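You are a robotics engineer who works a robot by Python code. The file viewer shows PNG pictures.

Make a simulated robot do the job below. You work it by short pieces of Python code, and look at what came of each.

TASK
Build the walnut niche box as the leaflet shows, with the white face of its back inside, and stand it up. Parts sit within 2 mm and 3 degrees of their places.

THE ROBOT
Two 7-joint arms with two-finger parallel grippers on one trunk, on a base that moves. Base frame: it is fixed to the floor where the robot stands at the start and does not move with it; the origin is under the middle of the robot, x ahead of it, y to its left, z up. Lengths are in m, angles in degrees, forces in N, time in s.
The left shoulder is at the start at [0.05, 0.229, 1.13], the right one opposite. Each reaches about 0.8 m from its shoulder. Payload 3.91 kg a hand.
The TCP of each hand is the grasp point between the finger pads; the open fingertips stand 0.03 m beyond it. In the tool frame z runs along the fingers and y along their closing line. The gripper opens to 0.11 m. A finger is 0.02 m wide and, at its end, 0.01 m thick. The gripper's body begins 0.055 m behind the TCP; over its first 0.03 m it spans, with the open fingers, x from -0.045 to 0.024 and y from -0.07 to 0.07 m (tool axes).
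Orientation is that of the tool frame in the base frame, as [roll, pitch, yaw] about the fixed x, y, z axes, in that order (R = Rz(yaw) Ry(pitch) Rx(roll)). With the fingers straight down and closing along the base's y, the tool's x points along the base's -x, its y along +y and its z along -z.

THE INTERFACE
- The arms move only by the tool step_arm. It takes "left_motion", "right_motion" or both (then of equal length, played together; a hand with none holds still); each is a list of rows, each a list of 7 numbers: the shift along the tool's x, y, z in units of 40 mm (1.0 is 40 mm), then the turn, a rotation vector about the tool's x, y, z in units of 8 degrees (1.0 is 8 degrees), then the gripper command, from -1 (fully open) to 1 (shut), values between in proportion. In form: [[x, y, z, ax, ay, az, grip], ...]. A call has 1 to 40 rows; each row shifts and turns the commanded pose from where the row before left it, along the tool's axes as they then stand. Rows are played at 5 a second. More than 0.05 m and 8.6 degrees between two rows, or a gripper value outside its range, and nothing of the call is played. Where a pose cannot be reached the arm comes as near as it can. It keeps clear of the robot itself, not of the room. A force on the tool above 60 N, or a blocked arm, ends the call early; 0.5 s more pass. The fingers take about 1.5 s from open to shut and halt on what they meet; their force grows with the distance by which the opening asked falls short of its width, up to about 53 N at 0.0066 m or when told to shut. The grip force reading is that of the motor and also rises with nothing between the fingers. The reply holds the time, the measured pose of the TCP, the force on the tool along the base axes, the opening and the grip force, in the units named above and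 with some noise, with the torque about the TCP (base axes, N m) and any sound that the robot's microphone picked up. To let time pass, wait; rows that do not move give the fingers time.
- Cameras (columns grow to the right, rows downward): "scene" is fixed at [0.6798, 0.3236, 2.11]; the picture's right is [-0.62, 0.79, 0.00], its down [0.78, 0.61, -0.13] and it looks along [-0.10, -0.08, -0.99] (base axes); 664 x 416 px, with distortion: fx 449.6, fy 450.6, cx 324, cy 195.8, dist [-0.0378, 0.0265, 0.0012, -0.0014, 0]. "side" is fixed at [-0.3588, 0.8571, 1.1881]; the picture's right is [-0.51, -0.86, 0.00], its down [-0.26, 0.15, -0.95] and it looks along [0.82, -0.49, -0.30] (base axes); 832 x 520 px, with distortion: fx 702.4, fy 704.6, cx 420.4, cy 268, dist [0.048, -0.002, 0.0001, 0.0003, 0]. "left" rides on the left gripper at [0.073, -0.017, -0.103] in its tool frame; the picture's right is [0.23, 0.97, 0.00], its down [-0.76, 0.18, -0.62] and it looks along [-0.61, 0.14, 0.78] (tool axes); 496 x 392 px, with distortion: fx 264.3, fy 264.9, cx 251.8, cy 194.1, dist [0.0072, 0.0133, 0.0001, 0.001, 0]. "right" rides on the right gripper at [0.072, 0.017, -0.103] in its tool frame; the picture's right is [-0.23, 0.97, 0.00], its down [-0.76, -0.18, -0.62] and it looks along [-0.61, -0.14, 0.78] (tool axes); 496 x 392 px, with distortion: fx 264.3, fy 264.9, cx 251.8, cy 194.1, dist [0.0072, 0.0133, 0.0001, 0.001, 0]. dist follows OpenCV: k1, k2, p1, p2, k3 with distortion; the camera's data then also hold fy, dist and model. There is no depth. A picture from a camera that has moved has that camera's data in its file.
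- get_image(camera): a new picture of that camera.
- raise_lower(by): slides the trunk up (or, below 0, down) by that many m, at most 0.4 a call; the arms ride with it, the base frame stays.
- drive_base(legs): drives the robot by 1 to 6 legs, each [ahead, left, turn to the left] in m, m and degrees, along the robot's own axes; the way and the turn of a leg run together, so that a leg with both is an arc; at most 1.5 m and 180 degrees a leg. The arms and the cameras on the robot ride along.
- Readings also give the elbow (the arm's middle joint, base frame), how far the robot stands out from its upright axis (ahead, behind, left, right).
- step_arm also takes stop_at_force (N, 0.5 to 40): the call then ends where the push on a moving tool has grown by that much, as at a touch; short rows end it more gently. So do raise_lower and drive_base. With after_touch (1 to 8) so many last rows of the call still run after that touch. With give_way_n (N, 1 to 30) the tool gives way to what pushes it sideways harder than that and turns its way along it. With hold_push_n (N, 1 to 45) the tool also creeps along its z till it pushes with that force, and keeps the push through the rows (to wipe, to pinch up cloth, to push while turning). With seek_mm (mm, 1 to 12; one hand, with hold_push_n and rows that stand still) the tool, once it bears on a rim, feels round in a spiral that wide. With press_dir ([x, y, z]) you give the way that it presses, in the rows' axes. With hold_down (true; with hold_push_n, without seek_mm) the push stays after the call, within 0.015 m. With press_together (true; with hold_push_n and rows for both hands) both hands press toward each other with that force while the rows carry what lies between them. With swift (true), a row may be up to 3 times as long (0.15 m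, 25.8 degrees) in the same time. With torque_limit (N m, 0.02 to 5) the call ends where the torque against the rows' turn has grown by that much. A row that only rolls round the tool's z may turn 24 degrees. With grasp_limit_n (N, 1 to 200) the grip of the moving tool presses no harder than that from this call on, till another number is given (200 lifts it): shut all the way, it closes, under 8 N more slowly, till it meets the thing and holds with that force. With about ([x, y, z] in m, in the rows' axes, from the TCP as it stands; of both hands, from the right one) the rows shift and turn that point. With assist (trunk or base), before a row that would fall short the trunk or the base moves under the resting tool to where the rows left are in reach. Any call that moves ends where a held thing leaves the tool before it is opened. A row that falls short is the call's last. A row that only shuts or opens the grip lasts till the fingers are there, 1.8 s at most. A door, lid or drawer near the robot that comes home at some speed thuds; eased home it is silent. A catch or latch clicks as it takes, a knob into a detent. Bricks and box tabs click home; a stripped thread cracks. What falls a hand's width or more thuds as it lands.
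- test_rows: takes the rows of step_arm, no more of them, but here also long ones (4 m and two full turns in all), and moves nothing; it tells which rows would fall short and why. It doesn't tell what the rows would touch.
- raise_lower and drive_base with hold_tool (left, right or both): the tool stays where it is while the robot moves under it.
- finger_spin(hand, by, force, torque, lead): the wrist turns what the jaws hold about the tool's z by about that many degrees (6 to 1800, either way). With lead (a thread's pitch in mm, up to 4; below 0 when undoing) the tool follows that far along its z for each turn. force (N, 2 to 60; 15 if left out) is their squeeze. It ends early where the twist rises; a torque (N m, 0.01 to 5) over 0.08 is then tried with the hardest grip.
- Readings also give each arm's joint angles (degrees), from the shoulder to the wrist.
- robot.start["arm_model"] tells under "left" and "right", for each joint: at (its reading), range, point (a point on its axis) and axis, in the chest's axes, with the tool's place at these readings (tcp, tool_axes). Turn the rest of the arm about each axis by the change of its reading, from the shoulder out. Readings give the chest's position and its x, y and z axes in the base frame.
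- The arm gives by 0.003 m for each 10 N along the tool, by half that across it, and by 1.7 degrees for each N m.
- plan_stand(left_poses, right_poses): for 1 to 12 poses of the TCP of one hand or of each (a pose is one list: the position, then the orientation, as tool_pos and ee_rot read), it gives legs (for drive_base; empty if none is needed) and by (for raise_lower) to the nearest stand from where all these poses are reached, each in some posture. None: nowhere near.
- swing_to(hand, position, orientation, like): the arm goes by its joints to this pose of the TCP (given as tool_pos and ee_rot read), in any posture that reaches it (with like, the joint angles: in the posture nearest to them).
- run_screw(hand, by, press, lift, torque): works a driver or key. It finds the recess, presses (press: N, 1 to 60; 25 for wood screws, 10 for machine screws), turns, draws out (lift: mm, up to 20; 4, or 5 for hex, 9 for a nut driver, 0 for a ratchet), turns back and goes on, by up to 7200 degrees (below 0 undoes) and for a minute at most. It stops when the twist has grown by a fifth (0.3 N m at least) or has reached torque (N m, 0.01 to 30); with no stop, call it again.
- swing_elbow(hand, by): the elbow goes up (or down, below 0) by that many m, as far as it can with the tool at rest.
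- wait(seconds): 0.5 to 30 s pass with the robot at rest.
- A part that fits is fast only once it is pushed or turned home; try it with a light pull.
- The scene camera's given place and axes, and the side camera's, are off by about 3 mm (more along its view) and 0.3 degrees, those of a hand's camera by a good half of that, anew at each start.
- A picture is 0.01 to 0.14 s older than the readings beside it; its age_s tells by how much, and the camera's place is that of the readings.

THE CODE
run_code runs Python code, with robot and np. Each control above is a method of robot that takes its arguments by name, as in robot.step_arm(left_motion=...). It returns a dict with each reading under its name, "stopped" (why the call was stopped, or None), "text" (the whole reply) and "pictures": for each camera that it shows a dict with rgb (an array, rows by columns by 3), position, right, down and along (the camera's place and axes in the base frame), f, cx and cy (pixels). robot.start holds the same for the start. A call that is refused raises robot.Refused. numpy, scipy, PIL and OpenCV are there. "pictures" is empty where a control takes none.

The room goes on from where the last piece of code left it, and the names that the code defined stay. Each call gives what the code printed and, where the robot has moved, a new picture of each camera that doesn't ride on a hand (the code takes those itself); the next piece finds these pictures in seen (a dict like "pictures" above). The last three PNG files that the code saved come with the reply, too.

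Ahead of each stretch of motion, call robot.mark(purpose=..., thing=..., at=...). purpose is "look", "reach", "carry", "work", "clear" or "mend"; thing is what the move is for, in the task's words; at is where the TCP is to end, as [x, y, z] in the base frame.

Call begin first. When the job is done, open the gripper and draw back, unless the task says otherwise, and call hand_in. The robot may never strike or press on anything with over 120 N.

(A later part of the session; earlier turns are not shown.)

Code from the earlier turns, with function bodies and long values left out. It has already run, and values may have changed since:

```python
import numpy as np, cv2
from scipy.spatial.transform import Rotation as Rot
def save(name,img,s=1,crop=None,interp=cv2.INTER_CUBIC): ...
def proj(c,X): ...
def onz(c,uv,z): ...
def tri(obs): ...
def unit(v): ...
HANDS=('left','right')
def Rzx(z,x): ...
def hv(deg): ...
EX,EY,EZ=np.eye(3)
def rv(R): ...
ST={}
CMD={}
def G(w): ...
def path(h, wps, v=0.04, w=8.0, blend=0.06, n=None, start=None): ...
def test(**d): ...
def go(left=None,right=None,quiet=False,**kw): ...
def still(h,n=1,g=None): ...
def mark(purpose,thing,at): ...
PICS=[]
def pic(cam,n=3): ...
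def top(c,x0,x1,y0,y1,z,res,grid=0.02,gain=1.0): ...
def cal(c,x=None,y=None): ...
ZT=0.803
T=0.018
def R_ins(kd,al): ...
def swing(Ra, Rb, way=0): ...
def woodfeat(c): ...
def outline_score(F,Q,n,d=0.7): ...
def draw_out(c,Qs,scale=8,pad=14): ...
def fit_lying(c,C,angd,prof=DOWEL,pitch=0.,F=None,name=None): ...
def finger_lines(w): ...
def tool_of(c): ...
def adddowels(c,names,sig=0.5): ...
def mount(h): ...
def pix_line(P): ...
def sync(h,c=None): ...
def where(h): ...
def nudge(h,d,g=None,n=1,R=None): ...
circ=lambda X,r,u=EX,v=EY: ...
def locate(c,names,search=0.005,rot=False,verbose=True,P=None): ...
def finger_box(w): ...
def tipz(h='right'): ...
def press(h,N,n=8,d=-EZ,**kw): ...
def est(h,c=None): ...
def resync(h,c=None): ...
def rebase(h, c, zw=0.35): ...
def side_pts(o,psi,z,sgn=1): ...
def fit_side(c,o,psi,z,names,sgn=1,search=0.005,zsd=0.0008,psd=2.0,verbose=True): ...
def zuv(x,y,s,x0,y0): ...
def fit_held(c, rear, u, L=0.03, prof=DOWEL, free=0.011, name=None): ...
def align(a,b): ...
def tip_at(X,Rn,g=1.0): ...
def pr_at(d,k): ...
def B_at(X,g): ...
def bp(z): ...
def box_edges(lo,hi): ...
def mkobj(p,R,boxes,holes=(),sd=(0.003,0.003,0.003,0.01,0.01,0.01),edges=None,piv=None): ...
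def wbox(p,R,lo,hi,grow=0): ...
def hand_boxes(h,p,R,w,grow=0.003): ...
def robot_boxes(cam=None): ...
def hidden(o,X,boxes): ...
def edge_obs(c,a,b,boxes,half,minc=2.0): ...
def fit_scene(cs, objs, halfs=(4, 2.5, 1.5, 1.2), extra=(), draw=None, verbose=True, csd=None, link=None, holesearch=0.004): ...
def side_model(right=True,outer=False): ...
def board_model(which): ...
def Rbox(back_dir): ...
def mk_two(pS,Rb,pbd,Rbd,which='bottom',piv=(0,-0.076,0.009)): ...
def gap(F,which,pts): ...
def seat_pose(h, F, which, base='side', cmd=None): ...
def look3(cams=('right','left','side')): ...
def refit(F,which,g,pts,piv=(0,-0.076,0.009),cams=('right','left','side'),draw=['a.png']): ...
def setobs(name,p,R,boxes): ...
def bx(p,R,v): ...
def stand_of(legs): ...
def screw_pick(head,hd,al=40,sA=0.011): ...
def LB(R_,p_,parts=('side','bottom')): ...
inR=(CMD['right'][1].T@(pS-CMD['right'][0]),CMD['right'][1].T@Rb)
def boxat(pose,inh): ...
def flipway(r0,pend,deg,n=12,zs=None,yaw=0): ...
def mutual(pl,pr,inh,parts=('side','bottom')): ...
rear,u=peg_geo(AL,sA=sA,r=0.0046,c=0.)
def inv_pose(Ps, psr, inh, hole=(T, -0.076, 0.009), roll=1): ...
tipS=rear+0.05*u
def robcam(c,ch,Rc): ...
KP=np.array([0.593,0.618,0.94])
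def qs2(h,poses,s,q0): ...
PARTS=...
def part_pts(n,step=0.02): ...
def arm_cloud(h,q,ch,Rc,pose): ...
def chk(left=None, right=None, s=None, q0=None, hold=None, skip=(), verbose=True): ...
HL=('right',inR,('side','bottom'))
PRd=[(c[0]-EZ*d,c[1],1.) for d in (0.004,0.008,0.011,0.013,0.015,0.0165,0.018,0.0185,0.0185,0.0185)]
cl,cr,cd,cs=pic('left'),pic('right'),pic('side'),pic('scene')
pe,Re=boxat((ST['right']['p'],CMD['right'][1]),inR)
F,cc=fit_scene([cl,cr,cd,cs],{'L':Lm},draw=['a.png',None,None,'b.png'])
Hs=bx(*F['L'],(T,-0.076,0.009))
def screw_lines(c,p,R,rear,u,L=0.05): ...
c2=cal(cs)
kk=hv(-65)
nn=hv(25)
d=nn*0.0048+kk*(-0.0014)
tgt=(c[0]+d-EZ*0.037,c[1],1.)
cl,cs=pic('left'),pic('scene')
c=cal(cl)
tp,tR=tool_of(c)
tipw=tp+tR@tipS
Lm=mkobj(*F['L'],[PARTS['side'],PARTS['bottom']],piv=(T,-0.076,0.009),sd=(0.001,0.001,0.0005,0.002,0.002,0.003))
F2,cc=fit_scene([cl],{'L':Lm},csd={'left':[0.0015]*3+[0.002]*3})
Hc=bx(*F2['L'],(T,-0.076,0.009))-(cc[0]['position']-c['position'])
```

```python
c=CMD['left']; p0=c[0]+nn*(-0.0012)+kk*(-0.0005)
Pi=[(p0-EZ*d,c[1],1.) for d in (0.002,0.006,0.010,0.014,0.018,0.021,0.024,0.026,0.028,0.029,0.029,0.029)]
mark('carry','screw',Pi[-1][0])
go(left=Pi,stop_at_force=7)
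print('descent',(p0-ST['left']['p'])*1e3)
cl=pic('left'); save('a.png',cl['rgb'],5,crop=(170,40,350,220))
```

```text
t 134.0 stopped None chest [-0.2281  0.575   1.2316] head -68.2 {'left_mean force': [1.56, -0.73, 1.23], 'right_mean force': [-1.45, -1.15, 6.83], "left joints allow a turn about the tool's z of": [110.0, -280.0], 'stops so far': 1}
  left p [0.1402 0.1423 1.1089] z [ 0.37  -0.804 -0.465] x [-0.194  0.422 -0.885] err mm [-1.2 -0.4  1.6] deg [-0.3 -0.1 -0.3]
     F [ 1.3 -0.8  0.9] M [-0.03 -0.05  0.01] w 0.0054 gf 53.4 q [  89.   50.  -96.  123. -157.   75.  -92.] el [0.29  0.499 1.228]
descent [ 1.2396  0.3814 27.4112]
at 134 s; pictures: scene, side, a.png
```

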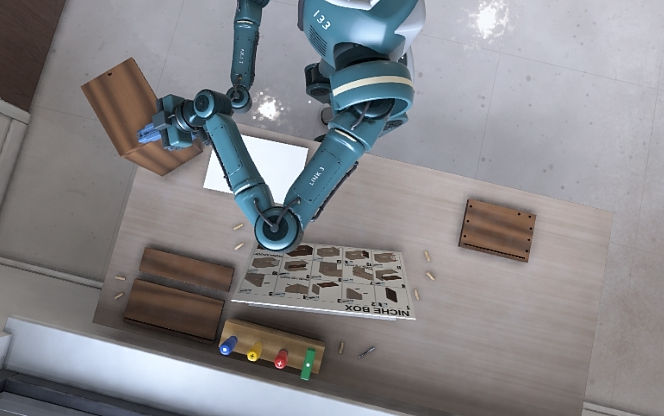

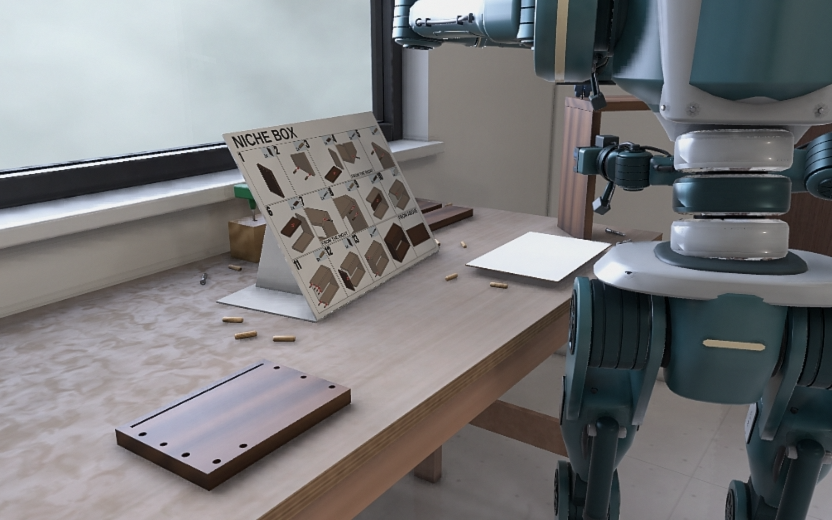

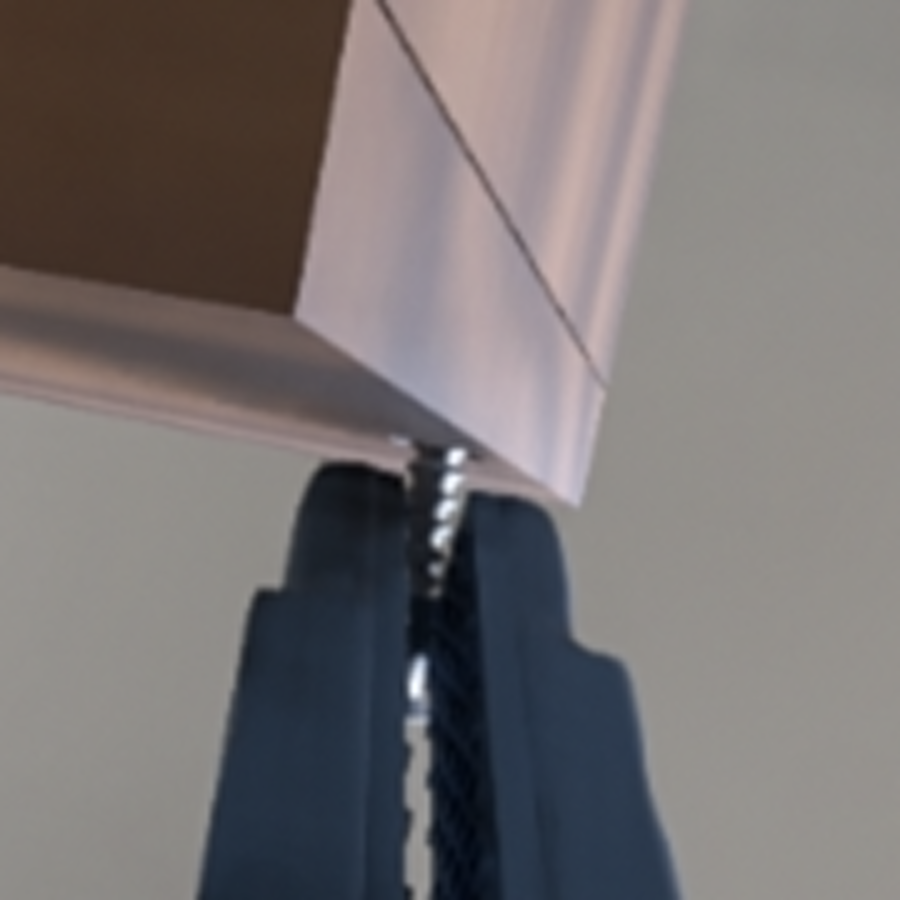

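```python
c=CMD['left']; Rk=Rzx(-EZ,-EY); fR,A=swing(c[1],Rk,0); print(A)
Rv=R_ins(-65,80); via=(Hs+EZ*0.085+kk*0.02,Rv,G(0.05))
PL=[(c[0],c[1],G(0.028))]+path('left',[(c[0]+EZ*0.035,c[1],G(0.035)),via],start=(c[0],c[1],G(0.028)),v=0.025)
chk(left=PL,hold=HL)
fR,A=swing(Rv,Rk,0); print(A)
w=[(np.array([0.37,0.19,1.2]),fR(0.4)),(np.array([0.55,0.42,1.15]),fR(0.8)),(KP+EZ*0.12,Rk),(KP,Rk,G(0.087))]
chk(left=PL+path('left',w,start=via,blend=0.1),hold=HL)
if test(left=PL):
    mark('clear','screw',via[0])
    go(left=PL+[via]*2)
    cl=pic('left',6); uv=proj(cal(cl),Hs+EZ*0.03).astype(int); print(uv)
    save('a.png',cl['rgb'],2); save('b.png',cl['rgb'],16,crop=(uv[0]-30,uv[1]-25,uv[0]+30,uv[1]+35))
```

```text
166.9401090211696
  left n 10 err 0.0000 margin 10 jump 17 j2max 47 q [ 109.   29. -100.   71.  -81.   88. -136.] el [0.23 0.42 1.32]
  right n 10 err 0.0000 margin 22 jump 1 j2max -1 q [ 42.  -1. -82.  77. -51. -53.  94.] el [-0.32  0.26  1.  ]
   {'l-arm': (0.203, ('upper', 'leaflet', 0)), 'l-hand': (0.247, ('hand', 'back', 0)), 'l-finger': (0.275, ('finger', 'back', 0)), 'r-arm': (0.106, ('wrist', 'back', 9)), 'r-hand': (0.06, ('hand', 'back', 0)), 'r-finger': (0.144, ('finger', 'back', 0)), 'l-r': (0.047, ('hand', 'hand', 0)), 'load-table': (-0.004, ('bottom', 'table', 9)), 'load-obs': (0.028, ('bottom', 'back', 0)), 'load-trunk': (0.349, ('bottom', 9)), 'load-l': (0.007, ('side', 'finger', 0)), 'load-r': (0.06, ('bottom', 'wrist', 0))}
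155.32224567009067
  left n 36 err 0.0000 margin 10 jump 17 j2max 87 q [  76.   82. -107.   31.  -64.   73.  -76.] el [0.31 0.67 1.21]
  right n 36 err 0.0000 margin 22 jump 1 j2max -1 q [ 42.  -1. -82.  77. -51. -53.  94.] el [-0.32  0.26  1.  ]
   {'l-arm': (0.042, ('wrist', 'drivers', 35)), 'l-hand': (0.029, ('hand', 'drivers', 35)), 'l-finger': (0.006, ('finger', 'sill', 35)), 'r-arm': (0.106, ('wrist', 'back', 35)), 'r-hand': (0.06, ('hand', 'back', 0)), 'r-finger': (0.144, ('finger', 'back', 0)), 'l-r': (0.047, ('hand', 'hand', 0)), 'load-table': (-0.004, ('bottom', 'table', 35)), 'load-obs': (0.028, ('bottom', 'back', 0)), 'load-trunk': (0.349, ('bottom', 35)), 'load-l': (0.007, ('side', 'finger', 0)), 'load-r': (0.06, ('bottom', 'wrist', 0))}
test(10 rows): every row is in reach
t 138.1 stopped None chest [-0.228   0.5749  1.2322] head -68.2 {'left_mean force': [0.19, -0.04, 0.05], 'right_mean force': [-0.31, -1.68, 7.23], "left joints allow a turn about the tool's z of": [30.0, -300.0], 'stops so far': 1}
  left p [0.1603 0.099  1.1676] z [ 0.07  -0.165 -0.984] x [-0.41   0.894 -0.179] err mm [ 0.3 -0.4  0.9] deg [-0.4  0.1 -0.4]
     F [ 0.5 -0.3  0.3] M [-0.04 -0.01  0.  ] w 0.0497 gf 0.0 q [ 102.   30.  -87.   71.  -90.   95. -136.] el [0.231 0.411 1.291]
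[265  86]
at 138 s; pictures: scene, side, a.png, b.png
```

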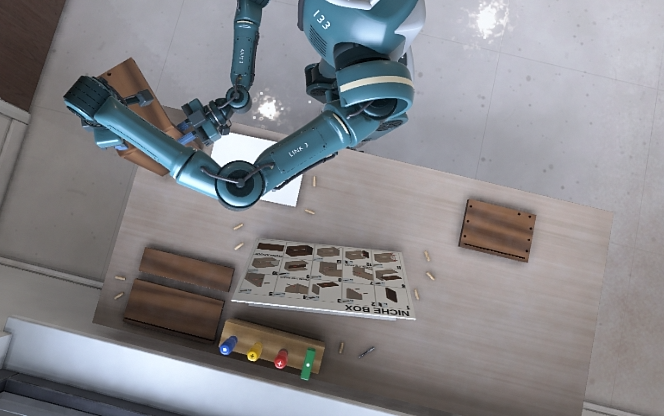

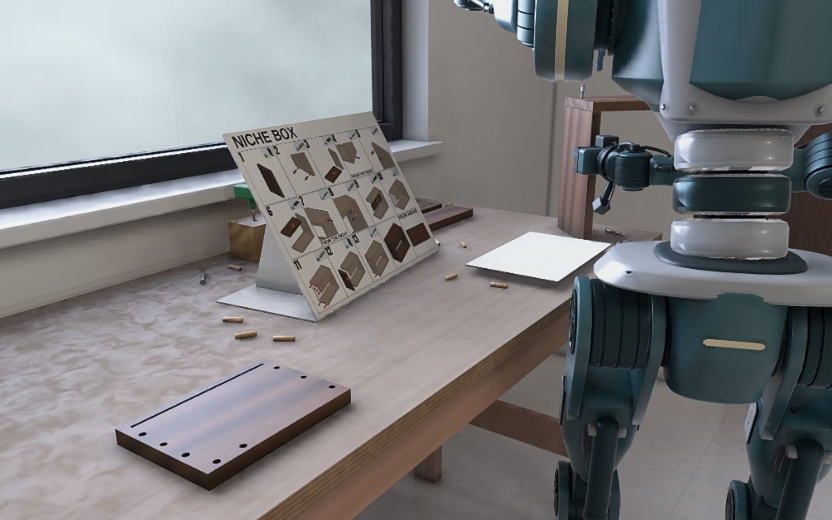

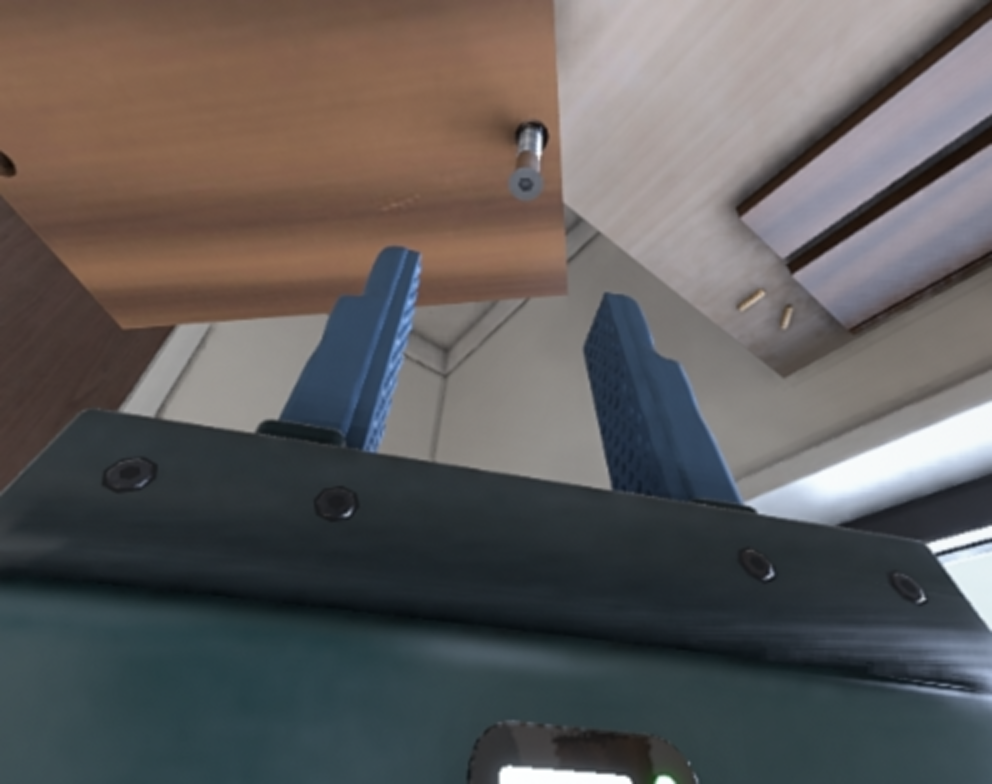

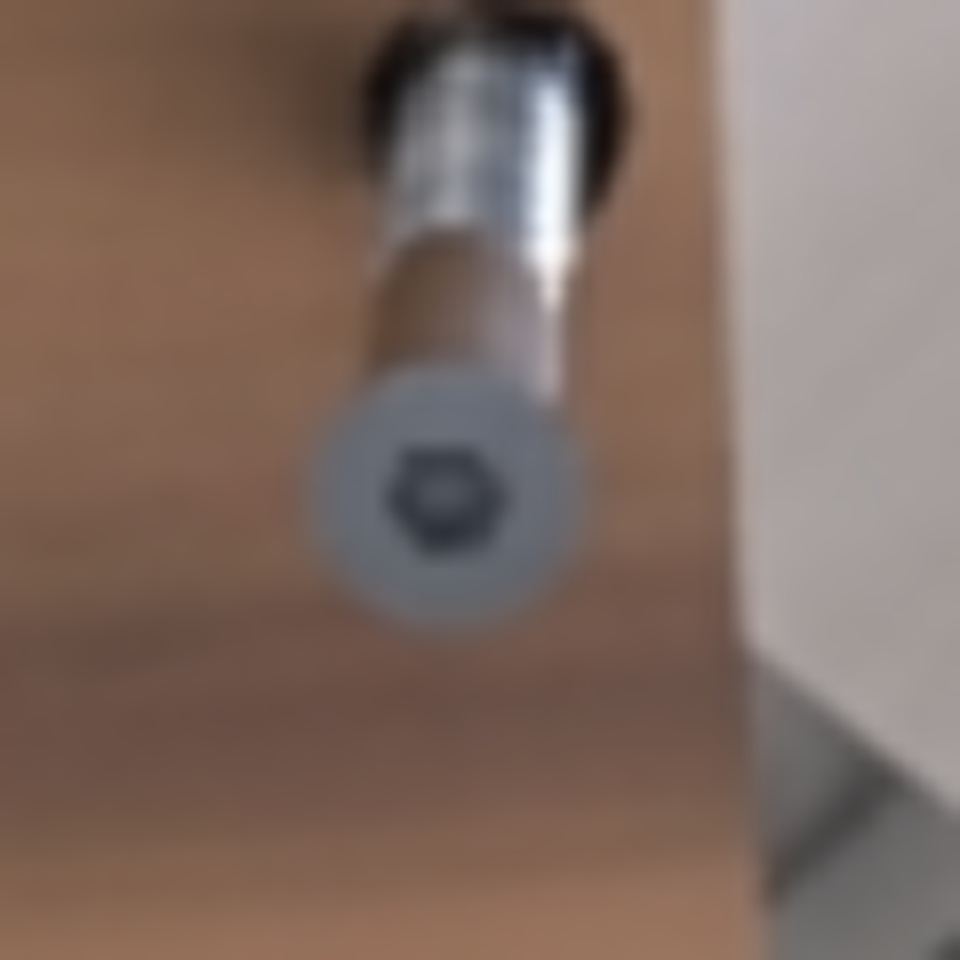

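```python
c=cal(cl); uvh=np.array([235+445/16-0.5,61+498/16-0.5]); uvo=np.array([235+497/16-0.5,61+105/16-0.5])
Ho=onz(c,uvo,1.0823); print('hole',Ho)
for z in (1.108,1.110,1.112,1.114): print(z,onz(c,uvh,z)-Ho)
Hs=np.array([0.1525,0.1178,1.0823])
lookK=(KP+EZ*0.065,Rk,G(0.09))
w=[(np.array([0.37,0.17,1.19]),fR(0.35)),(np.array([0.55,0.42,1.15]),fR(0.8)),(KP+[0,-0.02,0.13],Rk,G(0.09)),lookK]
PL=path('left',w,blend=0.1,v=0.045)
chk(left=PL,hold=HL)
if test(left=PL):
    mark('reach','hex key',KP)
    go(left=PL+[PL[-1]]*2)
    cl=pic('left',4); save('a.png',cl['rgb'],2.5)
```

```text
hole [0.1529 0.116  1.0823]
1.108 [ 0.0007 -0.0035  0.0257]
1.11 [ 0.0001 -0.0026  0.0277]
1.112 [-0.0006 -0.0018  0.0297]
1.114 [-0.0012 -0.001   0.0317]
  left n 23 err 0.0000 margin 17 jump 8 j2max 86 q [  94.   86. -107.   37.  -80.   83.  -72.] el [0.3  0.69 1.23]
  right n 23 err 0.0000 margin 22 jump 1 j2max -1 q [ 42.  -1. -82.  77. -51. -53.  94.] el [-0.32  0.26  1.01]
   {'l-arm': (0.093, ('fore', 'leaflet', 22)), 'l-hand': (0.067, ('hand', 'drivers', 22)), 'l-finger': (0.041, ('finger', 'sill', 22)), 'r-arm': (0.106, ('wrist', 'back', 22)), 'r-hand': (0.06, ('hand', 'back', 0)), 'r-finger': (0.144, ('finger', 'back', 0)), 'l-r': (0.157, ('finger', 'finger', 0)), 'load-table': (-0.004, ('bottom', 'table', 22)), 'load-obs': (0.028, ('bottom', 'back', 0)), 'load-trunk': (0.349, ('bottom', 22)), 'load-l': (0.06, ('side', 'finger', 0)), 'load-r': (0.06, ('bottom', 'wrist', 0))}
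test(23 rows): every row is in reach
t 143.5 stopped None chest [-0.2279  0.5749  1.2294] head -68.2 {'left_mean force': [0.43, 0.09, -0.6], 'right_mean force': [-0.15, -0.79, 5.46], "left joints allow a turn about the tool's z of": [100.0, -240.0], 'stops so far': 1}
  left p [0.5958 0.6169 1.0054] z [-0.005 -0.    -1.   ] x [ 0.002 -1.    -0.   ] err mm [ 2.8 -1.1  0.4] deg [-0.   0.3  0.1]
     F [-0.   0.2 -0.5] M [-0.    0.01  0.01] w 0.0902 gf 0.0 q [ 85.  86. -96.  36. -82.  84. -72.] el [0.305 0.686 1.226]
at 144 s; pictures: scene, side, a.png
```

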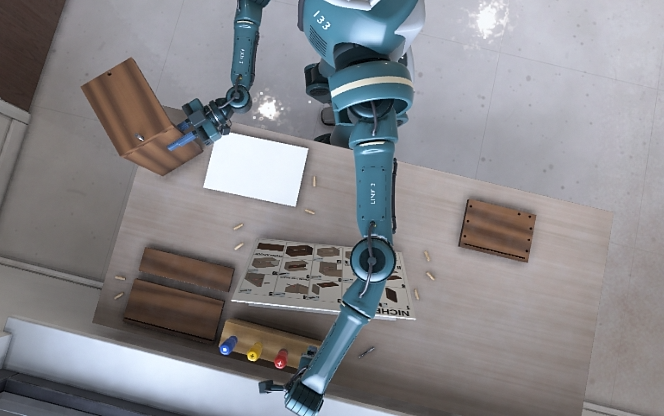

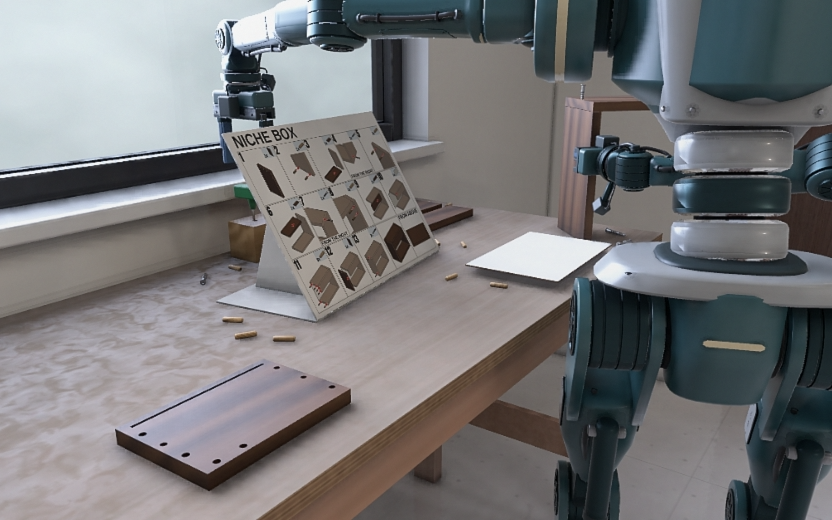

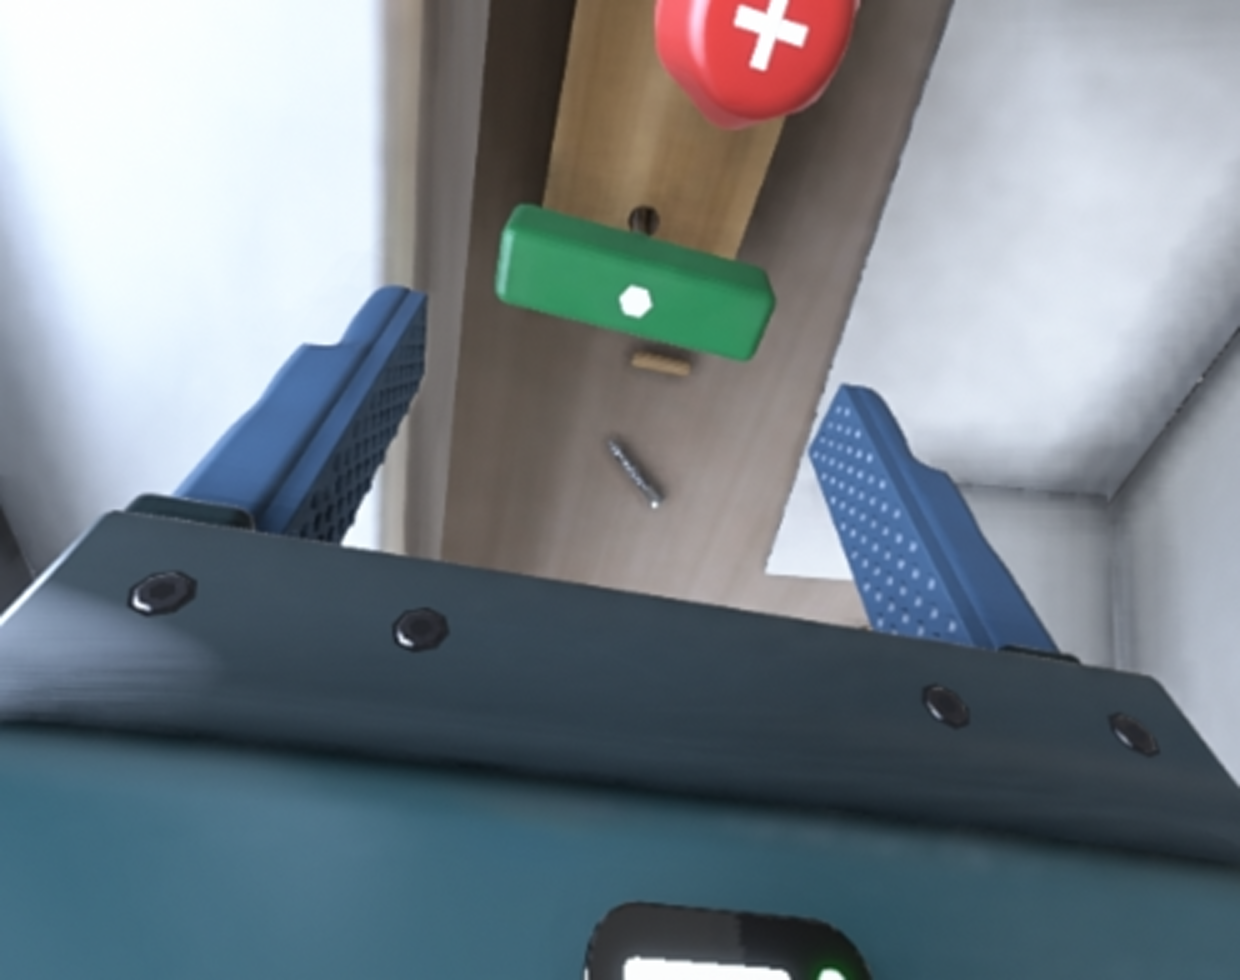

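```python
c=cal(cl); tp,tR=tool_of(c); print('tool',tp,ST['left']['p'],CMD['left'][0], rv(tR@Rk.T))
def blob(c,uv,r,f):
    x0,y0=int(uv[0])-r,int(uv[1])-r; im=f(c['rgb'][y0:y0+2*r+1,x0:x0+2*r+1]); lo,hi=np.percentile(im,30),im.max(); w=np.clip((im-lo)/(hi-lo)-0.25,0,0.5)
    yy,xx=np.mgrid[:2*r+1,:2*r+1]; return np.array([x0+(w*xx).sum()/w.sum(),y0+(w*yy).sum()/w.sum()])
m1=blob(c,(253.5,120),10,lambda a:a[...,0]); 
cs0=[p for p in PICS if p['name']=='scene'][-1]; m2=blob(cs0,(308,364),3,lambda a:a[...,0]); print(m1,m2)
Xk,e=tri([(c,m1),(cal(cs0),m2)]); print('mark',Xk,e,'on .935',onz(c,m1,0.935),onz(cal(cs0),m2,0.935))
z=Xk[2]
save('a.png',top(c,0.53,0.69,0.55,0.67,z,0.00015,grid=0.01))
print('rack hole',onz(c,np.array([643,220])/2.5-0.5,0.872),'sill',onz(c,np.array([[385,100],[385,500]])/2.5,0.935),onz(c,np.array([[421,100],[405,500]])/2.5,0.905))
save('b.png',top(c,0.50,0.62,0.66,0.82,ZT+0.004,0.0002,grid=0.01,gain=1.3))
cd=pic('side'); save('c.png',cd['rgb'],10,crop=(205,150,295,270))
```

```text
tool [0.5953 0.6175 1.0059] [0.5958 0.6169 1.0054] [0.593 0.618 1.005] [-0.177   0.3426  0.1588]
[253.741  120.1417] [307.4876 364.5781]
mark [0.5938 0.6157 0.936 ] [array([ 0.1, -0.1]), array([0., 0.])] on .935 [0.5937 0.6162 0.935 ] [0.594  0.6157 0.935 ]
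rack hole [0.5912 0.6126 0.872 ] sill [[0.6605 0.5829 0.935 ]
 [0.6599 0.7046 0.935 ]] [[0.6593 0.5872 0.905 ]
 [0.6602 0.7303 0.905 ]]
at 144 s; pictures: a.png, b.png, c.png
```

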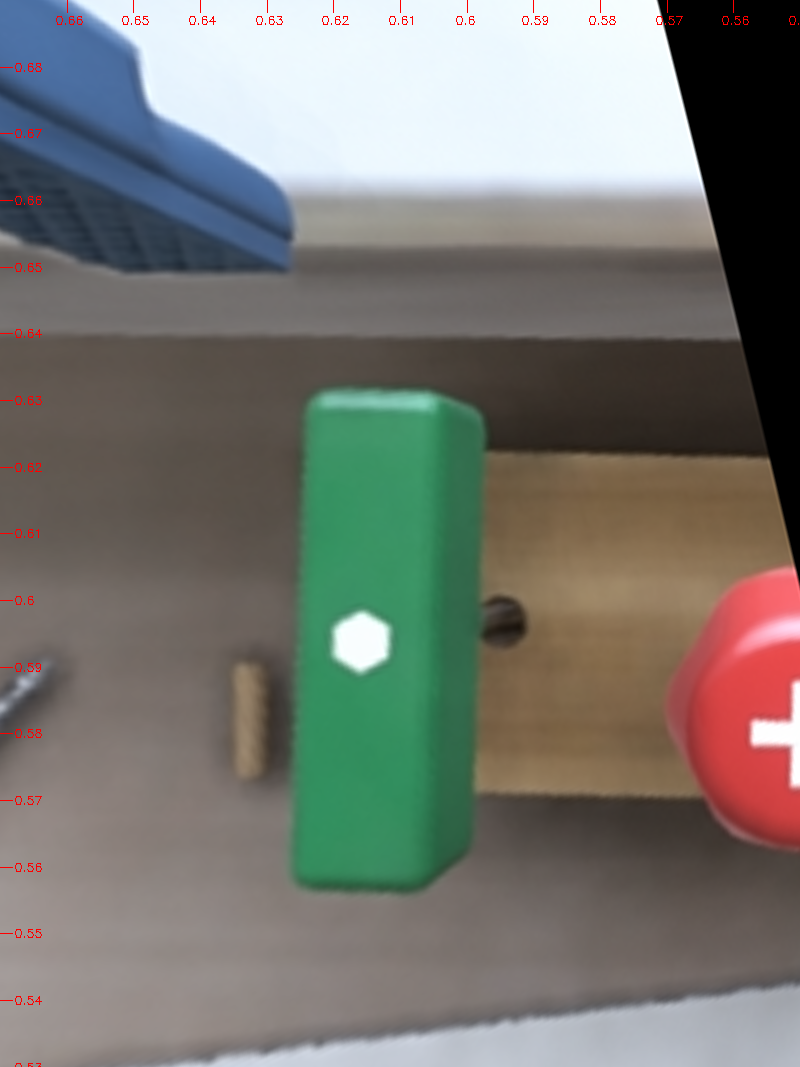

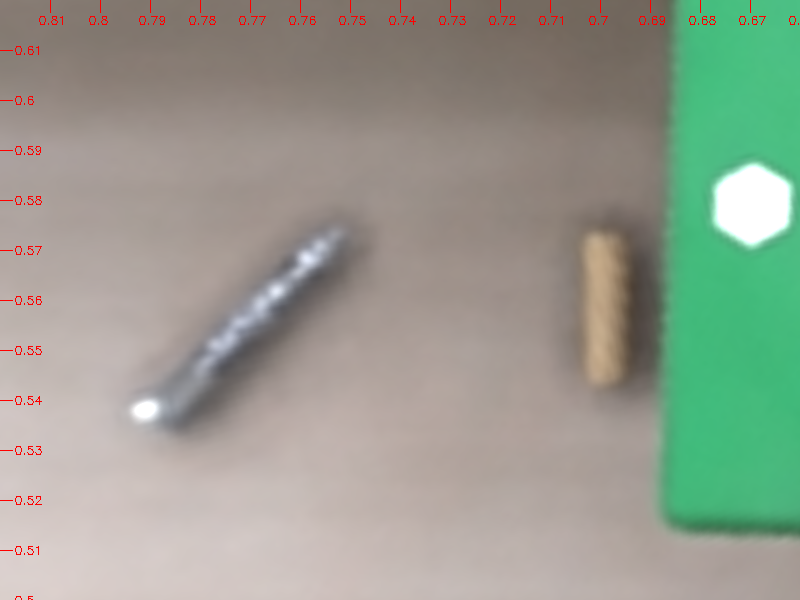

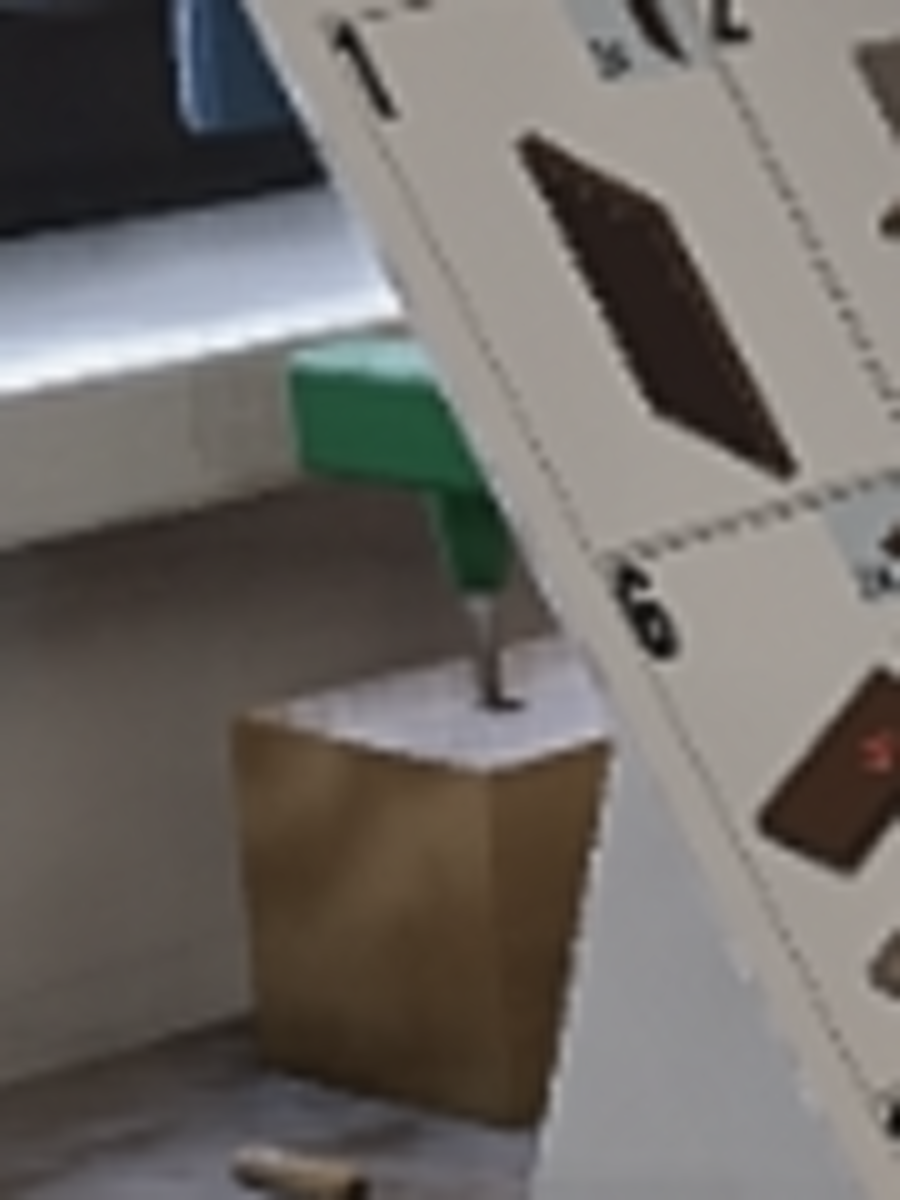

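```python
uvr=np.array([643,220])/2.5-0.3; Xr,e=tri([(c,uvr),(cal(cd),np.array([205+502/10-0.5,150+705/10-0.5]))]); print('rack hole',Xr,e)
RH=onz(c,uvr,0.872)
ax=unit(np.array([-0.025,-0.029,-1.])); Rg=Rzx(ax,hv(-91.6)); pg=Xk+ax*0.002
dP=CMD['left'][0]-tp; dR=CMD['left'][1]@Rot.from_matrix([tR,ST['left']['R']]).mean().as_matrix().T
gK=(pg+dP,dR@Rg,G(0.088))
PL=path('left',[(gK[0]-ax*0.04,gK[1],G(0.088)),gK],v=0.02)
chk(left=PL,hold=HL)
if test(left=PL):
    mark('reach','hex key',pg)
    r=go(left=PL+[gK],stop_at_force=10)
    if not r['stopped']:
        go(left=still('left',1,1.)+still('left',2,1.))
    cl=pic('left',4); save('a.png',cl['rgb'],2.5)
```

```text
rack hole [0.5911 0.6135 0.8703] [array([-0.4,  0.3]), array([0.2, 0. ])]
  left n 5 err 0.0000 margin 26 jump 5 j2max 86 q [ 66.  81. -94.  28. -65.  75. -80.] el [0.31 0.67 1.2 ]
  right n 5 err 0.0000 margin 22 jump 1 j2max -1 q [ 42.  -1. -81.  77. -50. -53.  93.] el [-0.32  0.26  1.  ]
   {'l-arm': (0.037, ('wrist', 'drivers', 4)), 'l-hand': (0.025, ('hand', 'drivers', 4)), 'l-finger': (0.003, ('finger', 'sill', 4)), 'r-arm': (0.106, ('wrist', 'back', 4)), 'r-hand': (0.06, ('hand', 'back', 0)), 'r-finger': (0.144, ('finger', 'back', 0)), 'l-r': (0.301, ('upper', 'wrist', 4)), 'load-table': (-0.004, ('bottom', 'table', 4)), 'load-obs': (0.028, ('bottom', 'back', 0)), 'load-trunk': (0.349, ('bottom', 4)), 'load-l': (0.408, ('side', 'upper', 4)), 'load-r': (0.06, ('bottom', 'wrist', 0))}
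test(5 rows): every row is in reach
t 147.0 stopped None chest [-0.2278  0.575   1.2294] head -68.2 {"left joints allow a turn about the tool's z of": [90.0, -250.0], 'stops so far': 1}
  left p [0.5912 0.6148 0.9312] z [-0.013 -0.031 -0.999] x [-0.031 -0.999  0.031] err mm [-0.3 -1.4 -1.9] deg [-0.2 -0.4 -0. ]
     F [-0.2 -0.   1.1] M [0.04 0.02 0.  ] w 0.0888 gf 0.1 q [ 68.  80. -99.  28. -62.  74. -80.] el [0.308 0.666 1.2  ]
t 148.1 stopped None chest [-0.2279  0.5749  1.2294] head -68.2 {'left_mean force': [-0.01, -0.28, 0.35], 'right_mean force': [-1.27, -0.51, 4.95], "left joints allow a turn about the tool's z of": [90.0, -250.0], 'stops so far': 1}
  left p [0.5917 0.6148 0.9317] z [-0.022 -0.032 -0.999] x [-0.031 -0.999  0.033] err mm [ 0.3 -1.4 -1.4] deg [-0.3  0.1 -0.1]
     F [ 1.3 -1.9  0.2] M [-0.05  0.02  0.02] w 0.0753 gf 53.0 q [ 68.  80. -99.  26. -62.  74. -81.] el [0.308 0.661 1.199]
at 148 s; pictures: scene, side, a.png
```

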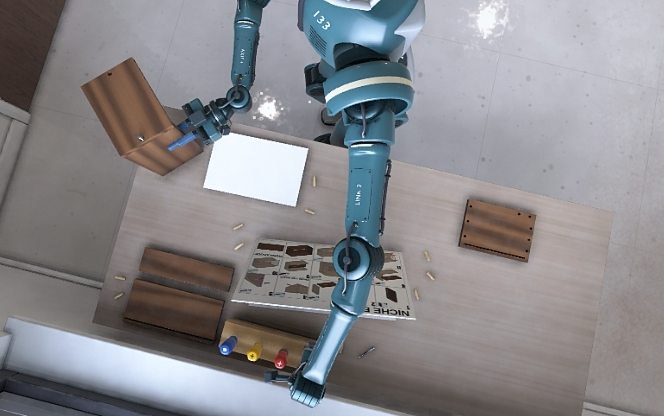

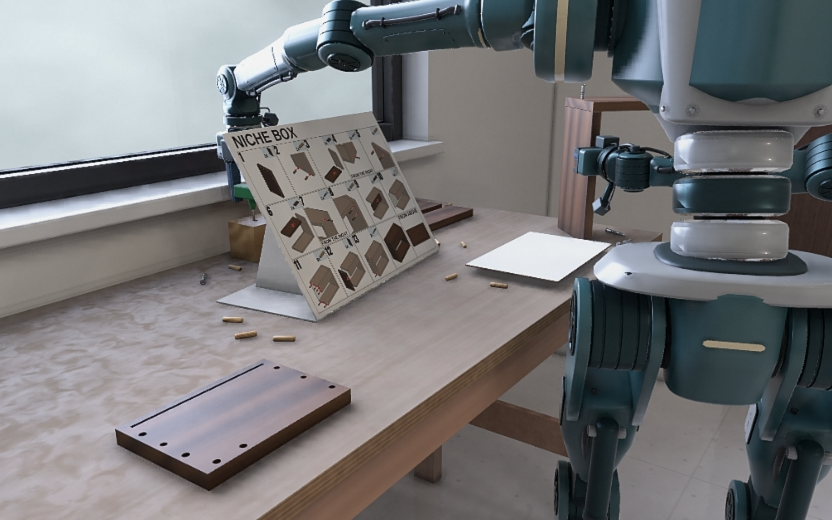

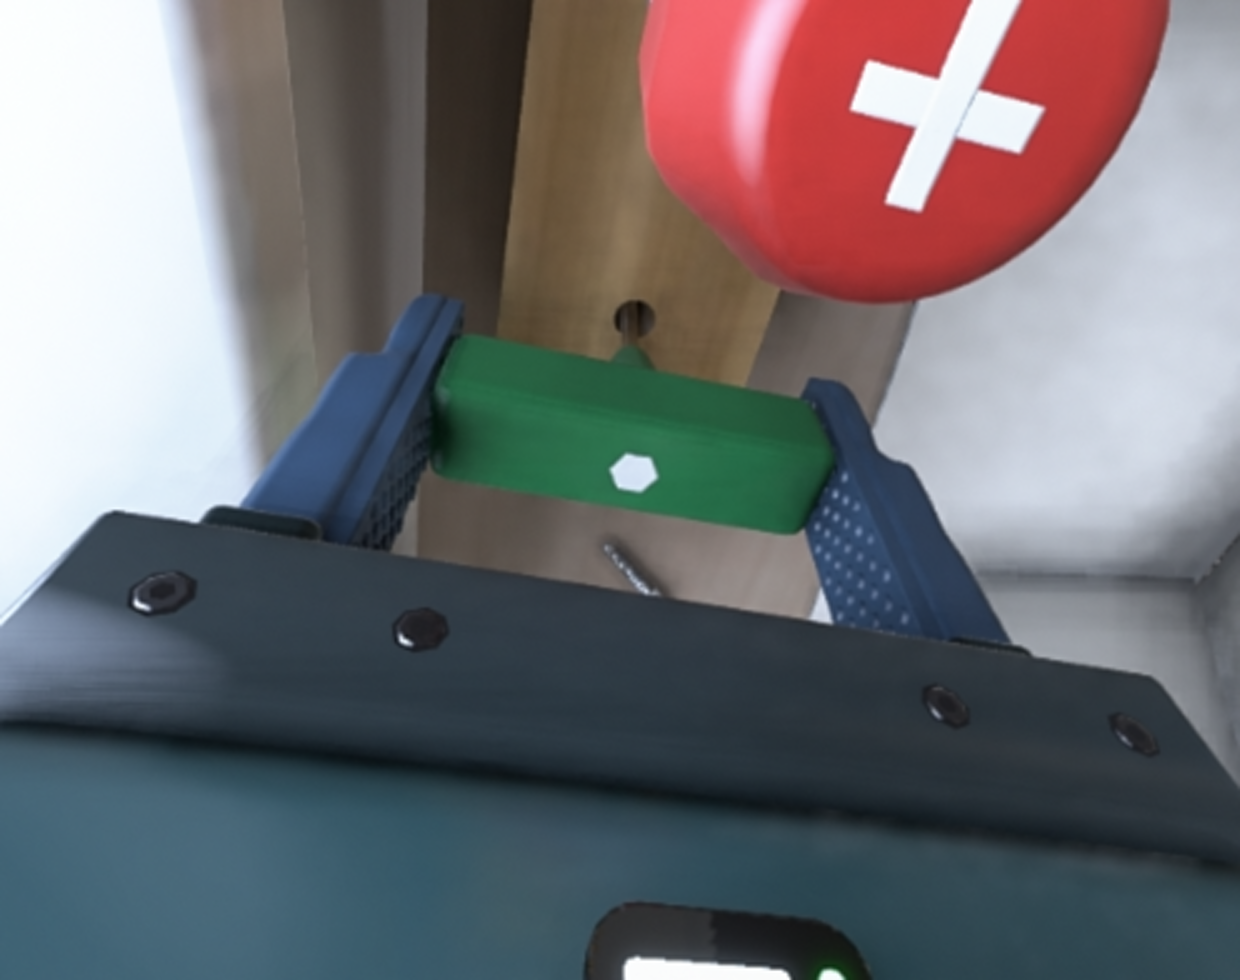

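```python
c=cal(cl); tp,tR=tool_of(c); m1=blob(c,(253.5,189),14,lambda a:a[...,0])
print('mark in tool',tR.T@(onz(c,m1,0.9357)-tp),'hole in tool',tR.T@(onz(c,np.array([634,319])/2.5-0.3,0.871)-tp))
gK=(CMD['left'][0].copy(),CMD['left'][1].copy(),1.)
Rs=Rzx(-EZ,hv(-115)); yw=lambda a:Rzx(-EZ,hv(a))
w=[(gK[0]-ax*0.085,gK[1]),(np.array([0.545,0.59,1.12]),yw(-93)),(np.array([0.52,0.38,1.22]),yw(-100)),(np.array([0.35,0.18,1.27]),yw(-110)),(Hs+EZ*0.185,Rs)]
PL=path('left',[w[0]],v=0.02)[:-1]; PL=PL+path('left',w,start=PL[-1],blend=0.06,v=0.045)
inK=(np.zeros(3),np.eye(3)); PARTS['key']=((-0.003,-0.003,0.03),(0.003,0.003,0.125))
tips=np.array([p[0]+p[1][:,2]*0.125 for p in PL]); print(tips.round(3))
chk(left=PL,hold=HL)
if test(left=PL):
    mark('carry','hex key',PL[-1][0])
    go(left=PL+[PL[-1]]*2)
    cl,cd,cs=pic('left',4),pic('side',4),pic('scene'); save('a.png',cl['rgb'],2.5); save('b.png',cd['rgb'],8,crop=(540,0,650,120))
```

```text
mark in tool [-0.0007  0.0008 -0.0045] hole in tool [0.0006 0.0009 0.0603]
[[0.589 0.613 0.817]
 [0.59  0.614 0.834]
 [0.59  0.614 0.851]
 [0.59  0.615 0.868]
 [0.591 0.615 0.885]
 [0.586 0.612 0.905]
 [0.568 0.603 0.943]
 [0.553 0.589 0.979]
 [0.543 0.563 1.006]
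 [0.537 0.525 1.026]
 [0.533 0.486 1.045]
 [0.528 0.446 1.063]
 [0.521 0.408 1.081]
 [0.507 0.371 1.095]
 [0.483 0.337 1.106]
 [0.455 0.304 1.114]
 [0.428 0.271 1.122]
 [0.4   0.238 1.13 ]
 [0.371 0.207 1.138]
 [0.337 0.182 1.143]
 [0.299 0.164 1.144]
 [0.257 0.151 1.144]
 [0.215 0.138 1.143]
 [0.173 0.124 1.143]
 [0.152 0.118 1.142]]
  left n 25 err 0.0000 margin 5 jump 23 j2max 93 q [ 127.   18. -121.   52.  -52.   99.  -19.] el [0.17 0.41 1.4 ]
  right n 25 err 0.0000 margin 22 jump 1 j2max -1 q [ 42.  -1. -82.  77. -50. -53.  93.] el [-0.32  0.26  1.  ]
   {'l-arm': (0.044, ('wrist', 'drivers', 0)), 'l-hand': (0.028, ('hand', 'drivers', 0)), 'l-finger': (0.036, ('finger', 'rack', 0)), 'r-arm': (0.106, ('wrist', 'back', 24)), 'r-hand': (0.06, ('hand', 'back', 0)), 'r-finger': (0.144, ('finger', 'back', 0)), 'l-r': (0.237, ('finger', 'hand', 24)), 'load-table': (-0.004, ('bottom', 'table', 24)), 'load-obs': (0.028, ('bottom', 'back', 0)), 'load-trunk': (0.349, ('bottom', 24)), 'load-l': (0.16, ('side', 'finger', 24)), 'load-r': (0.06, ('bottom', 'wrist', 0))}
test(25 rows): every row is in reach
t 153.6 stopped None chest [-0.2275  0.5751  1.23  ] head -68.2 {'left_mean force': [-0.24, -0.18, -0.54], 'right_mean force': [-1.13, -0.36, 4.99], "left joints allow a turn about the tool's z of": [160.0, -190.0], 'stops so far': 1}
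  left p [0.1551 0.1199 1.2696] z [-0.002 -0.005 -1.   ] x [-0.422 -0.907  0.005] err mm [2.6 2.1 2.3] deg [-0.3  0.1  0. ]
     F [ 1.   0.7 -0.9] M [-0.01  0.02 -0.01] w 0.0753 gf 52.5 q [116.  22. -95.  52. -73. 108. -14.] el [0.189 0.4   1.36 ]
at 154 s; pictures: scene, side, a.png, b.png
```

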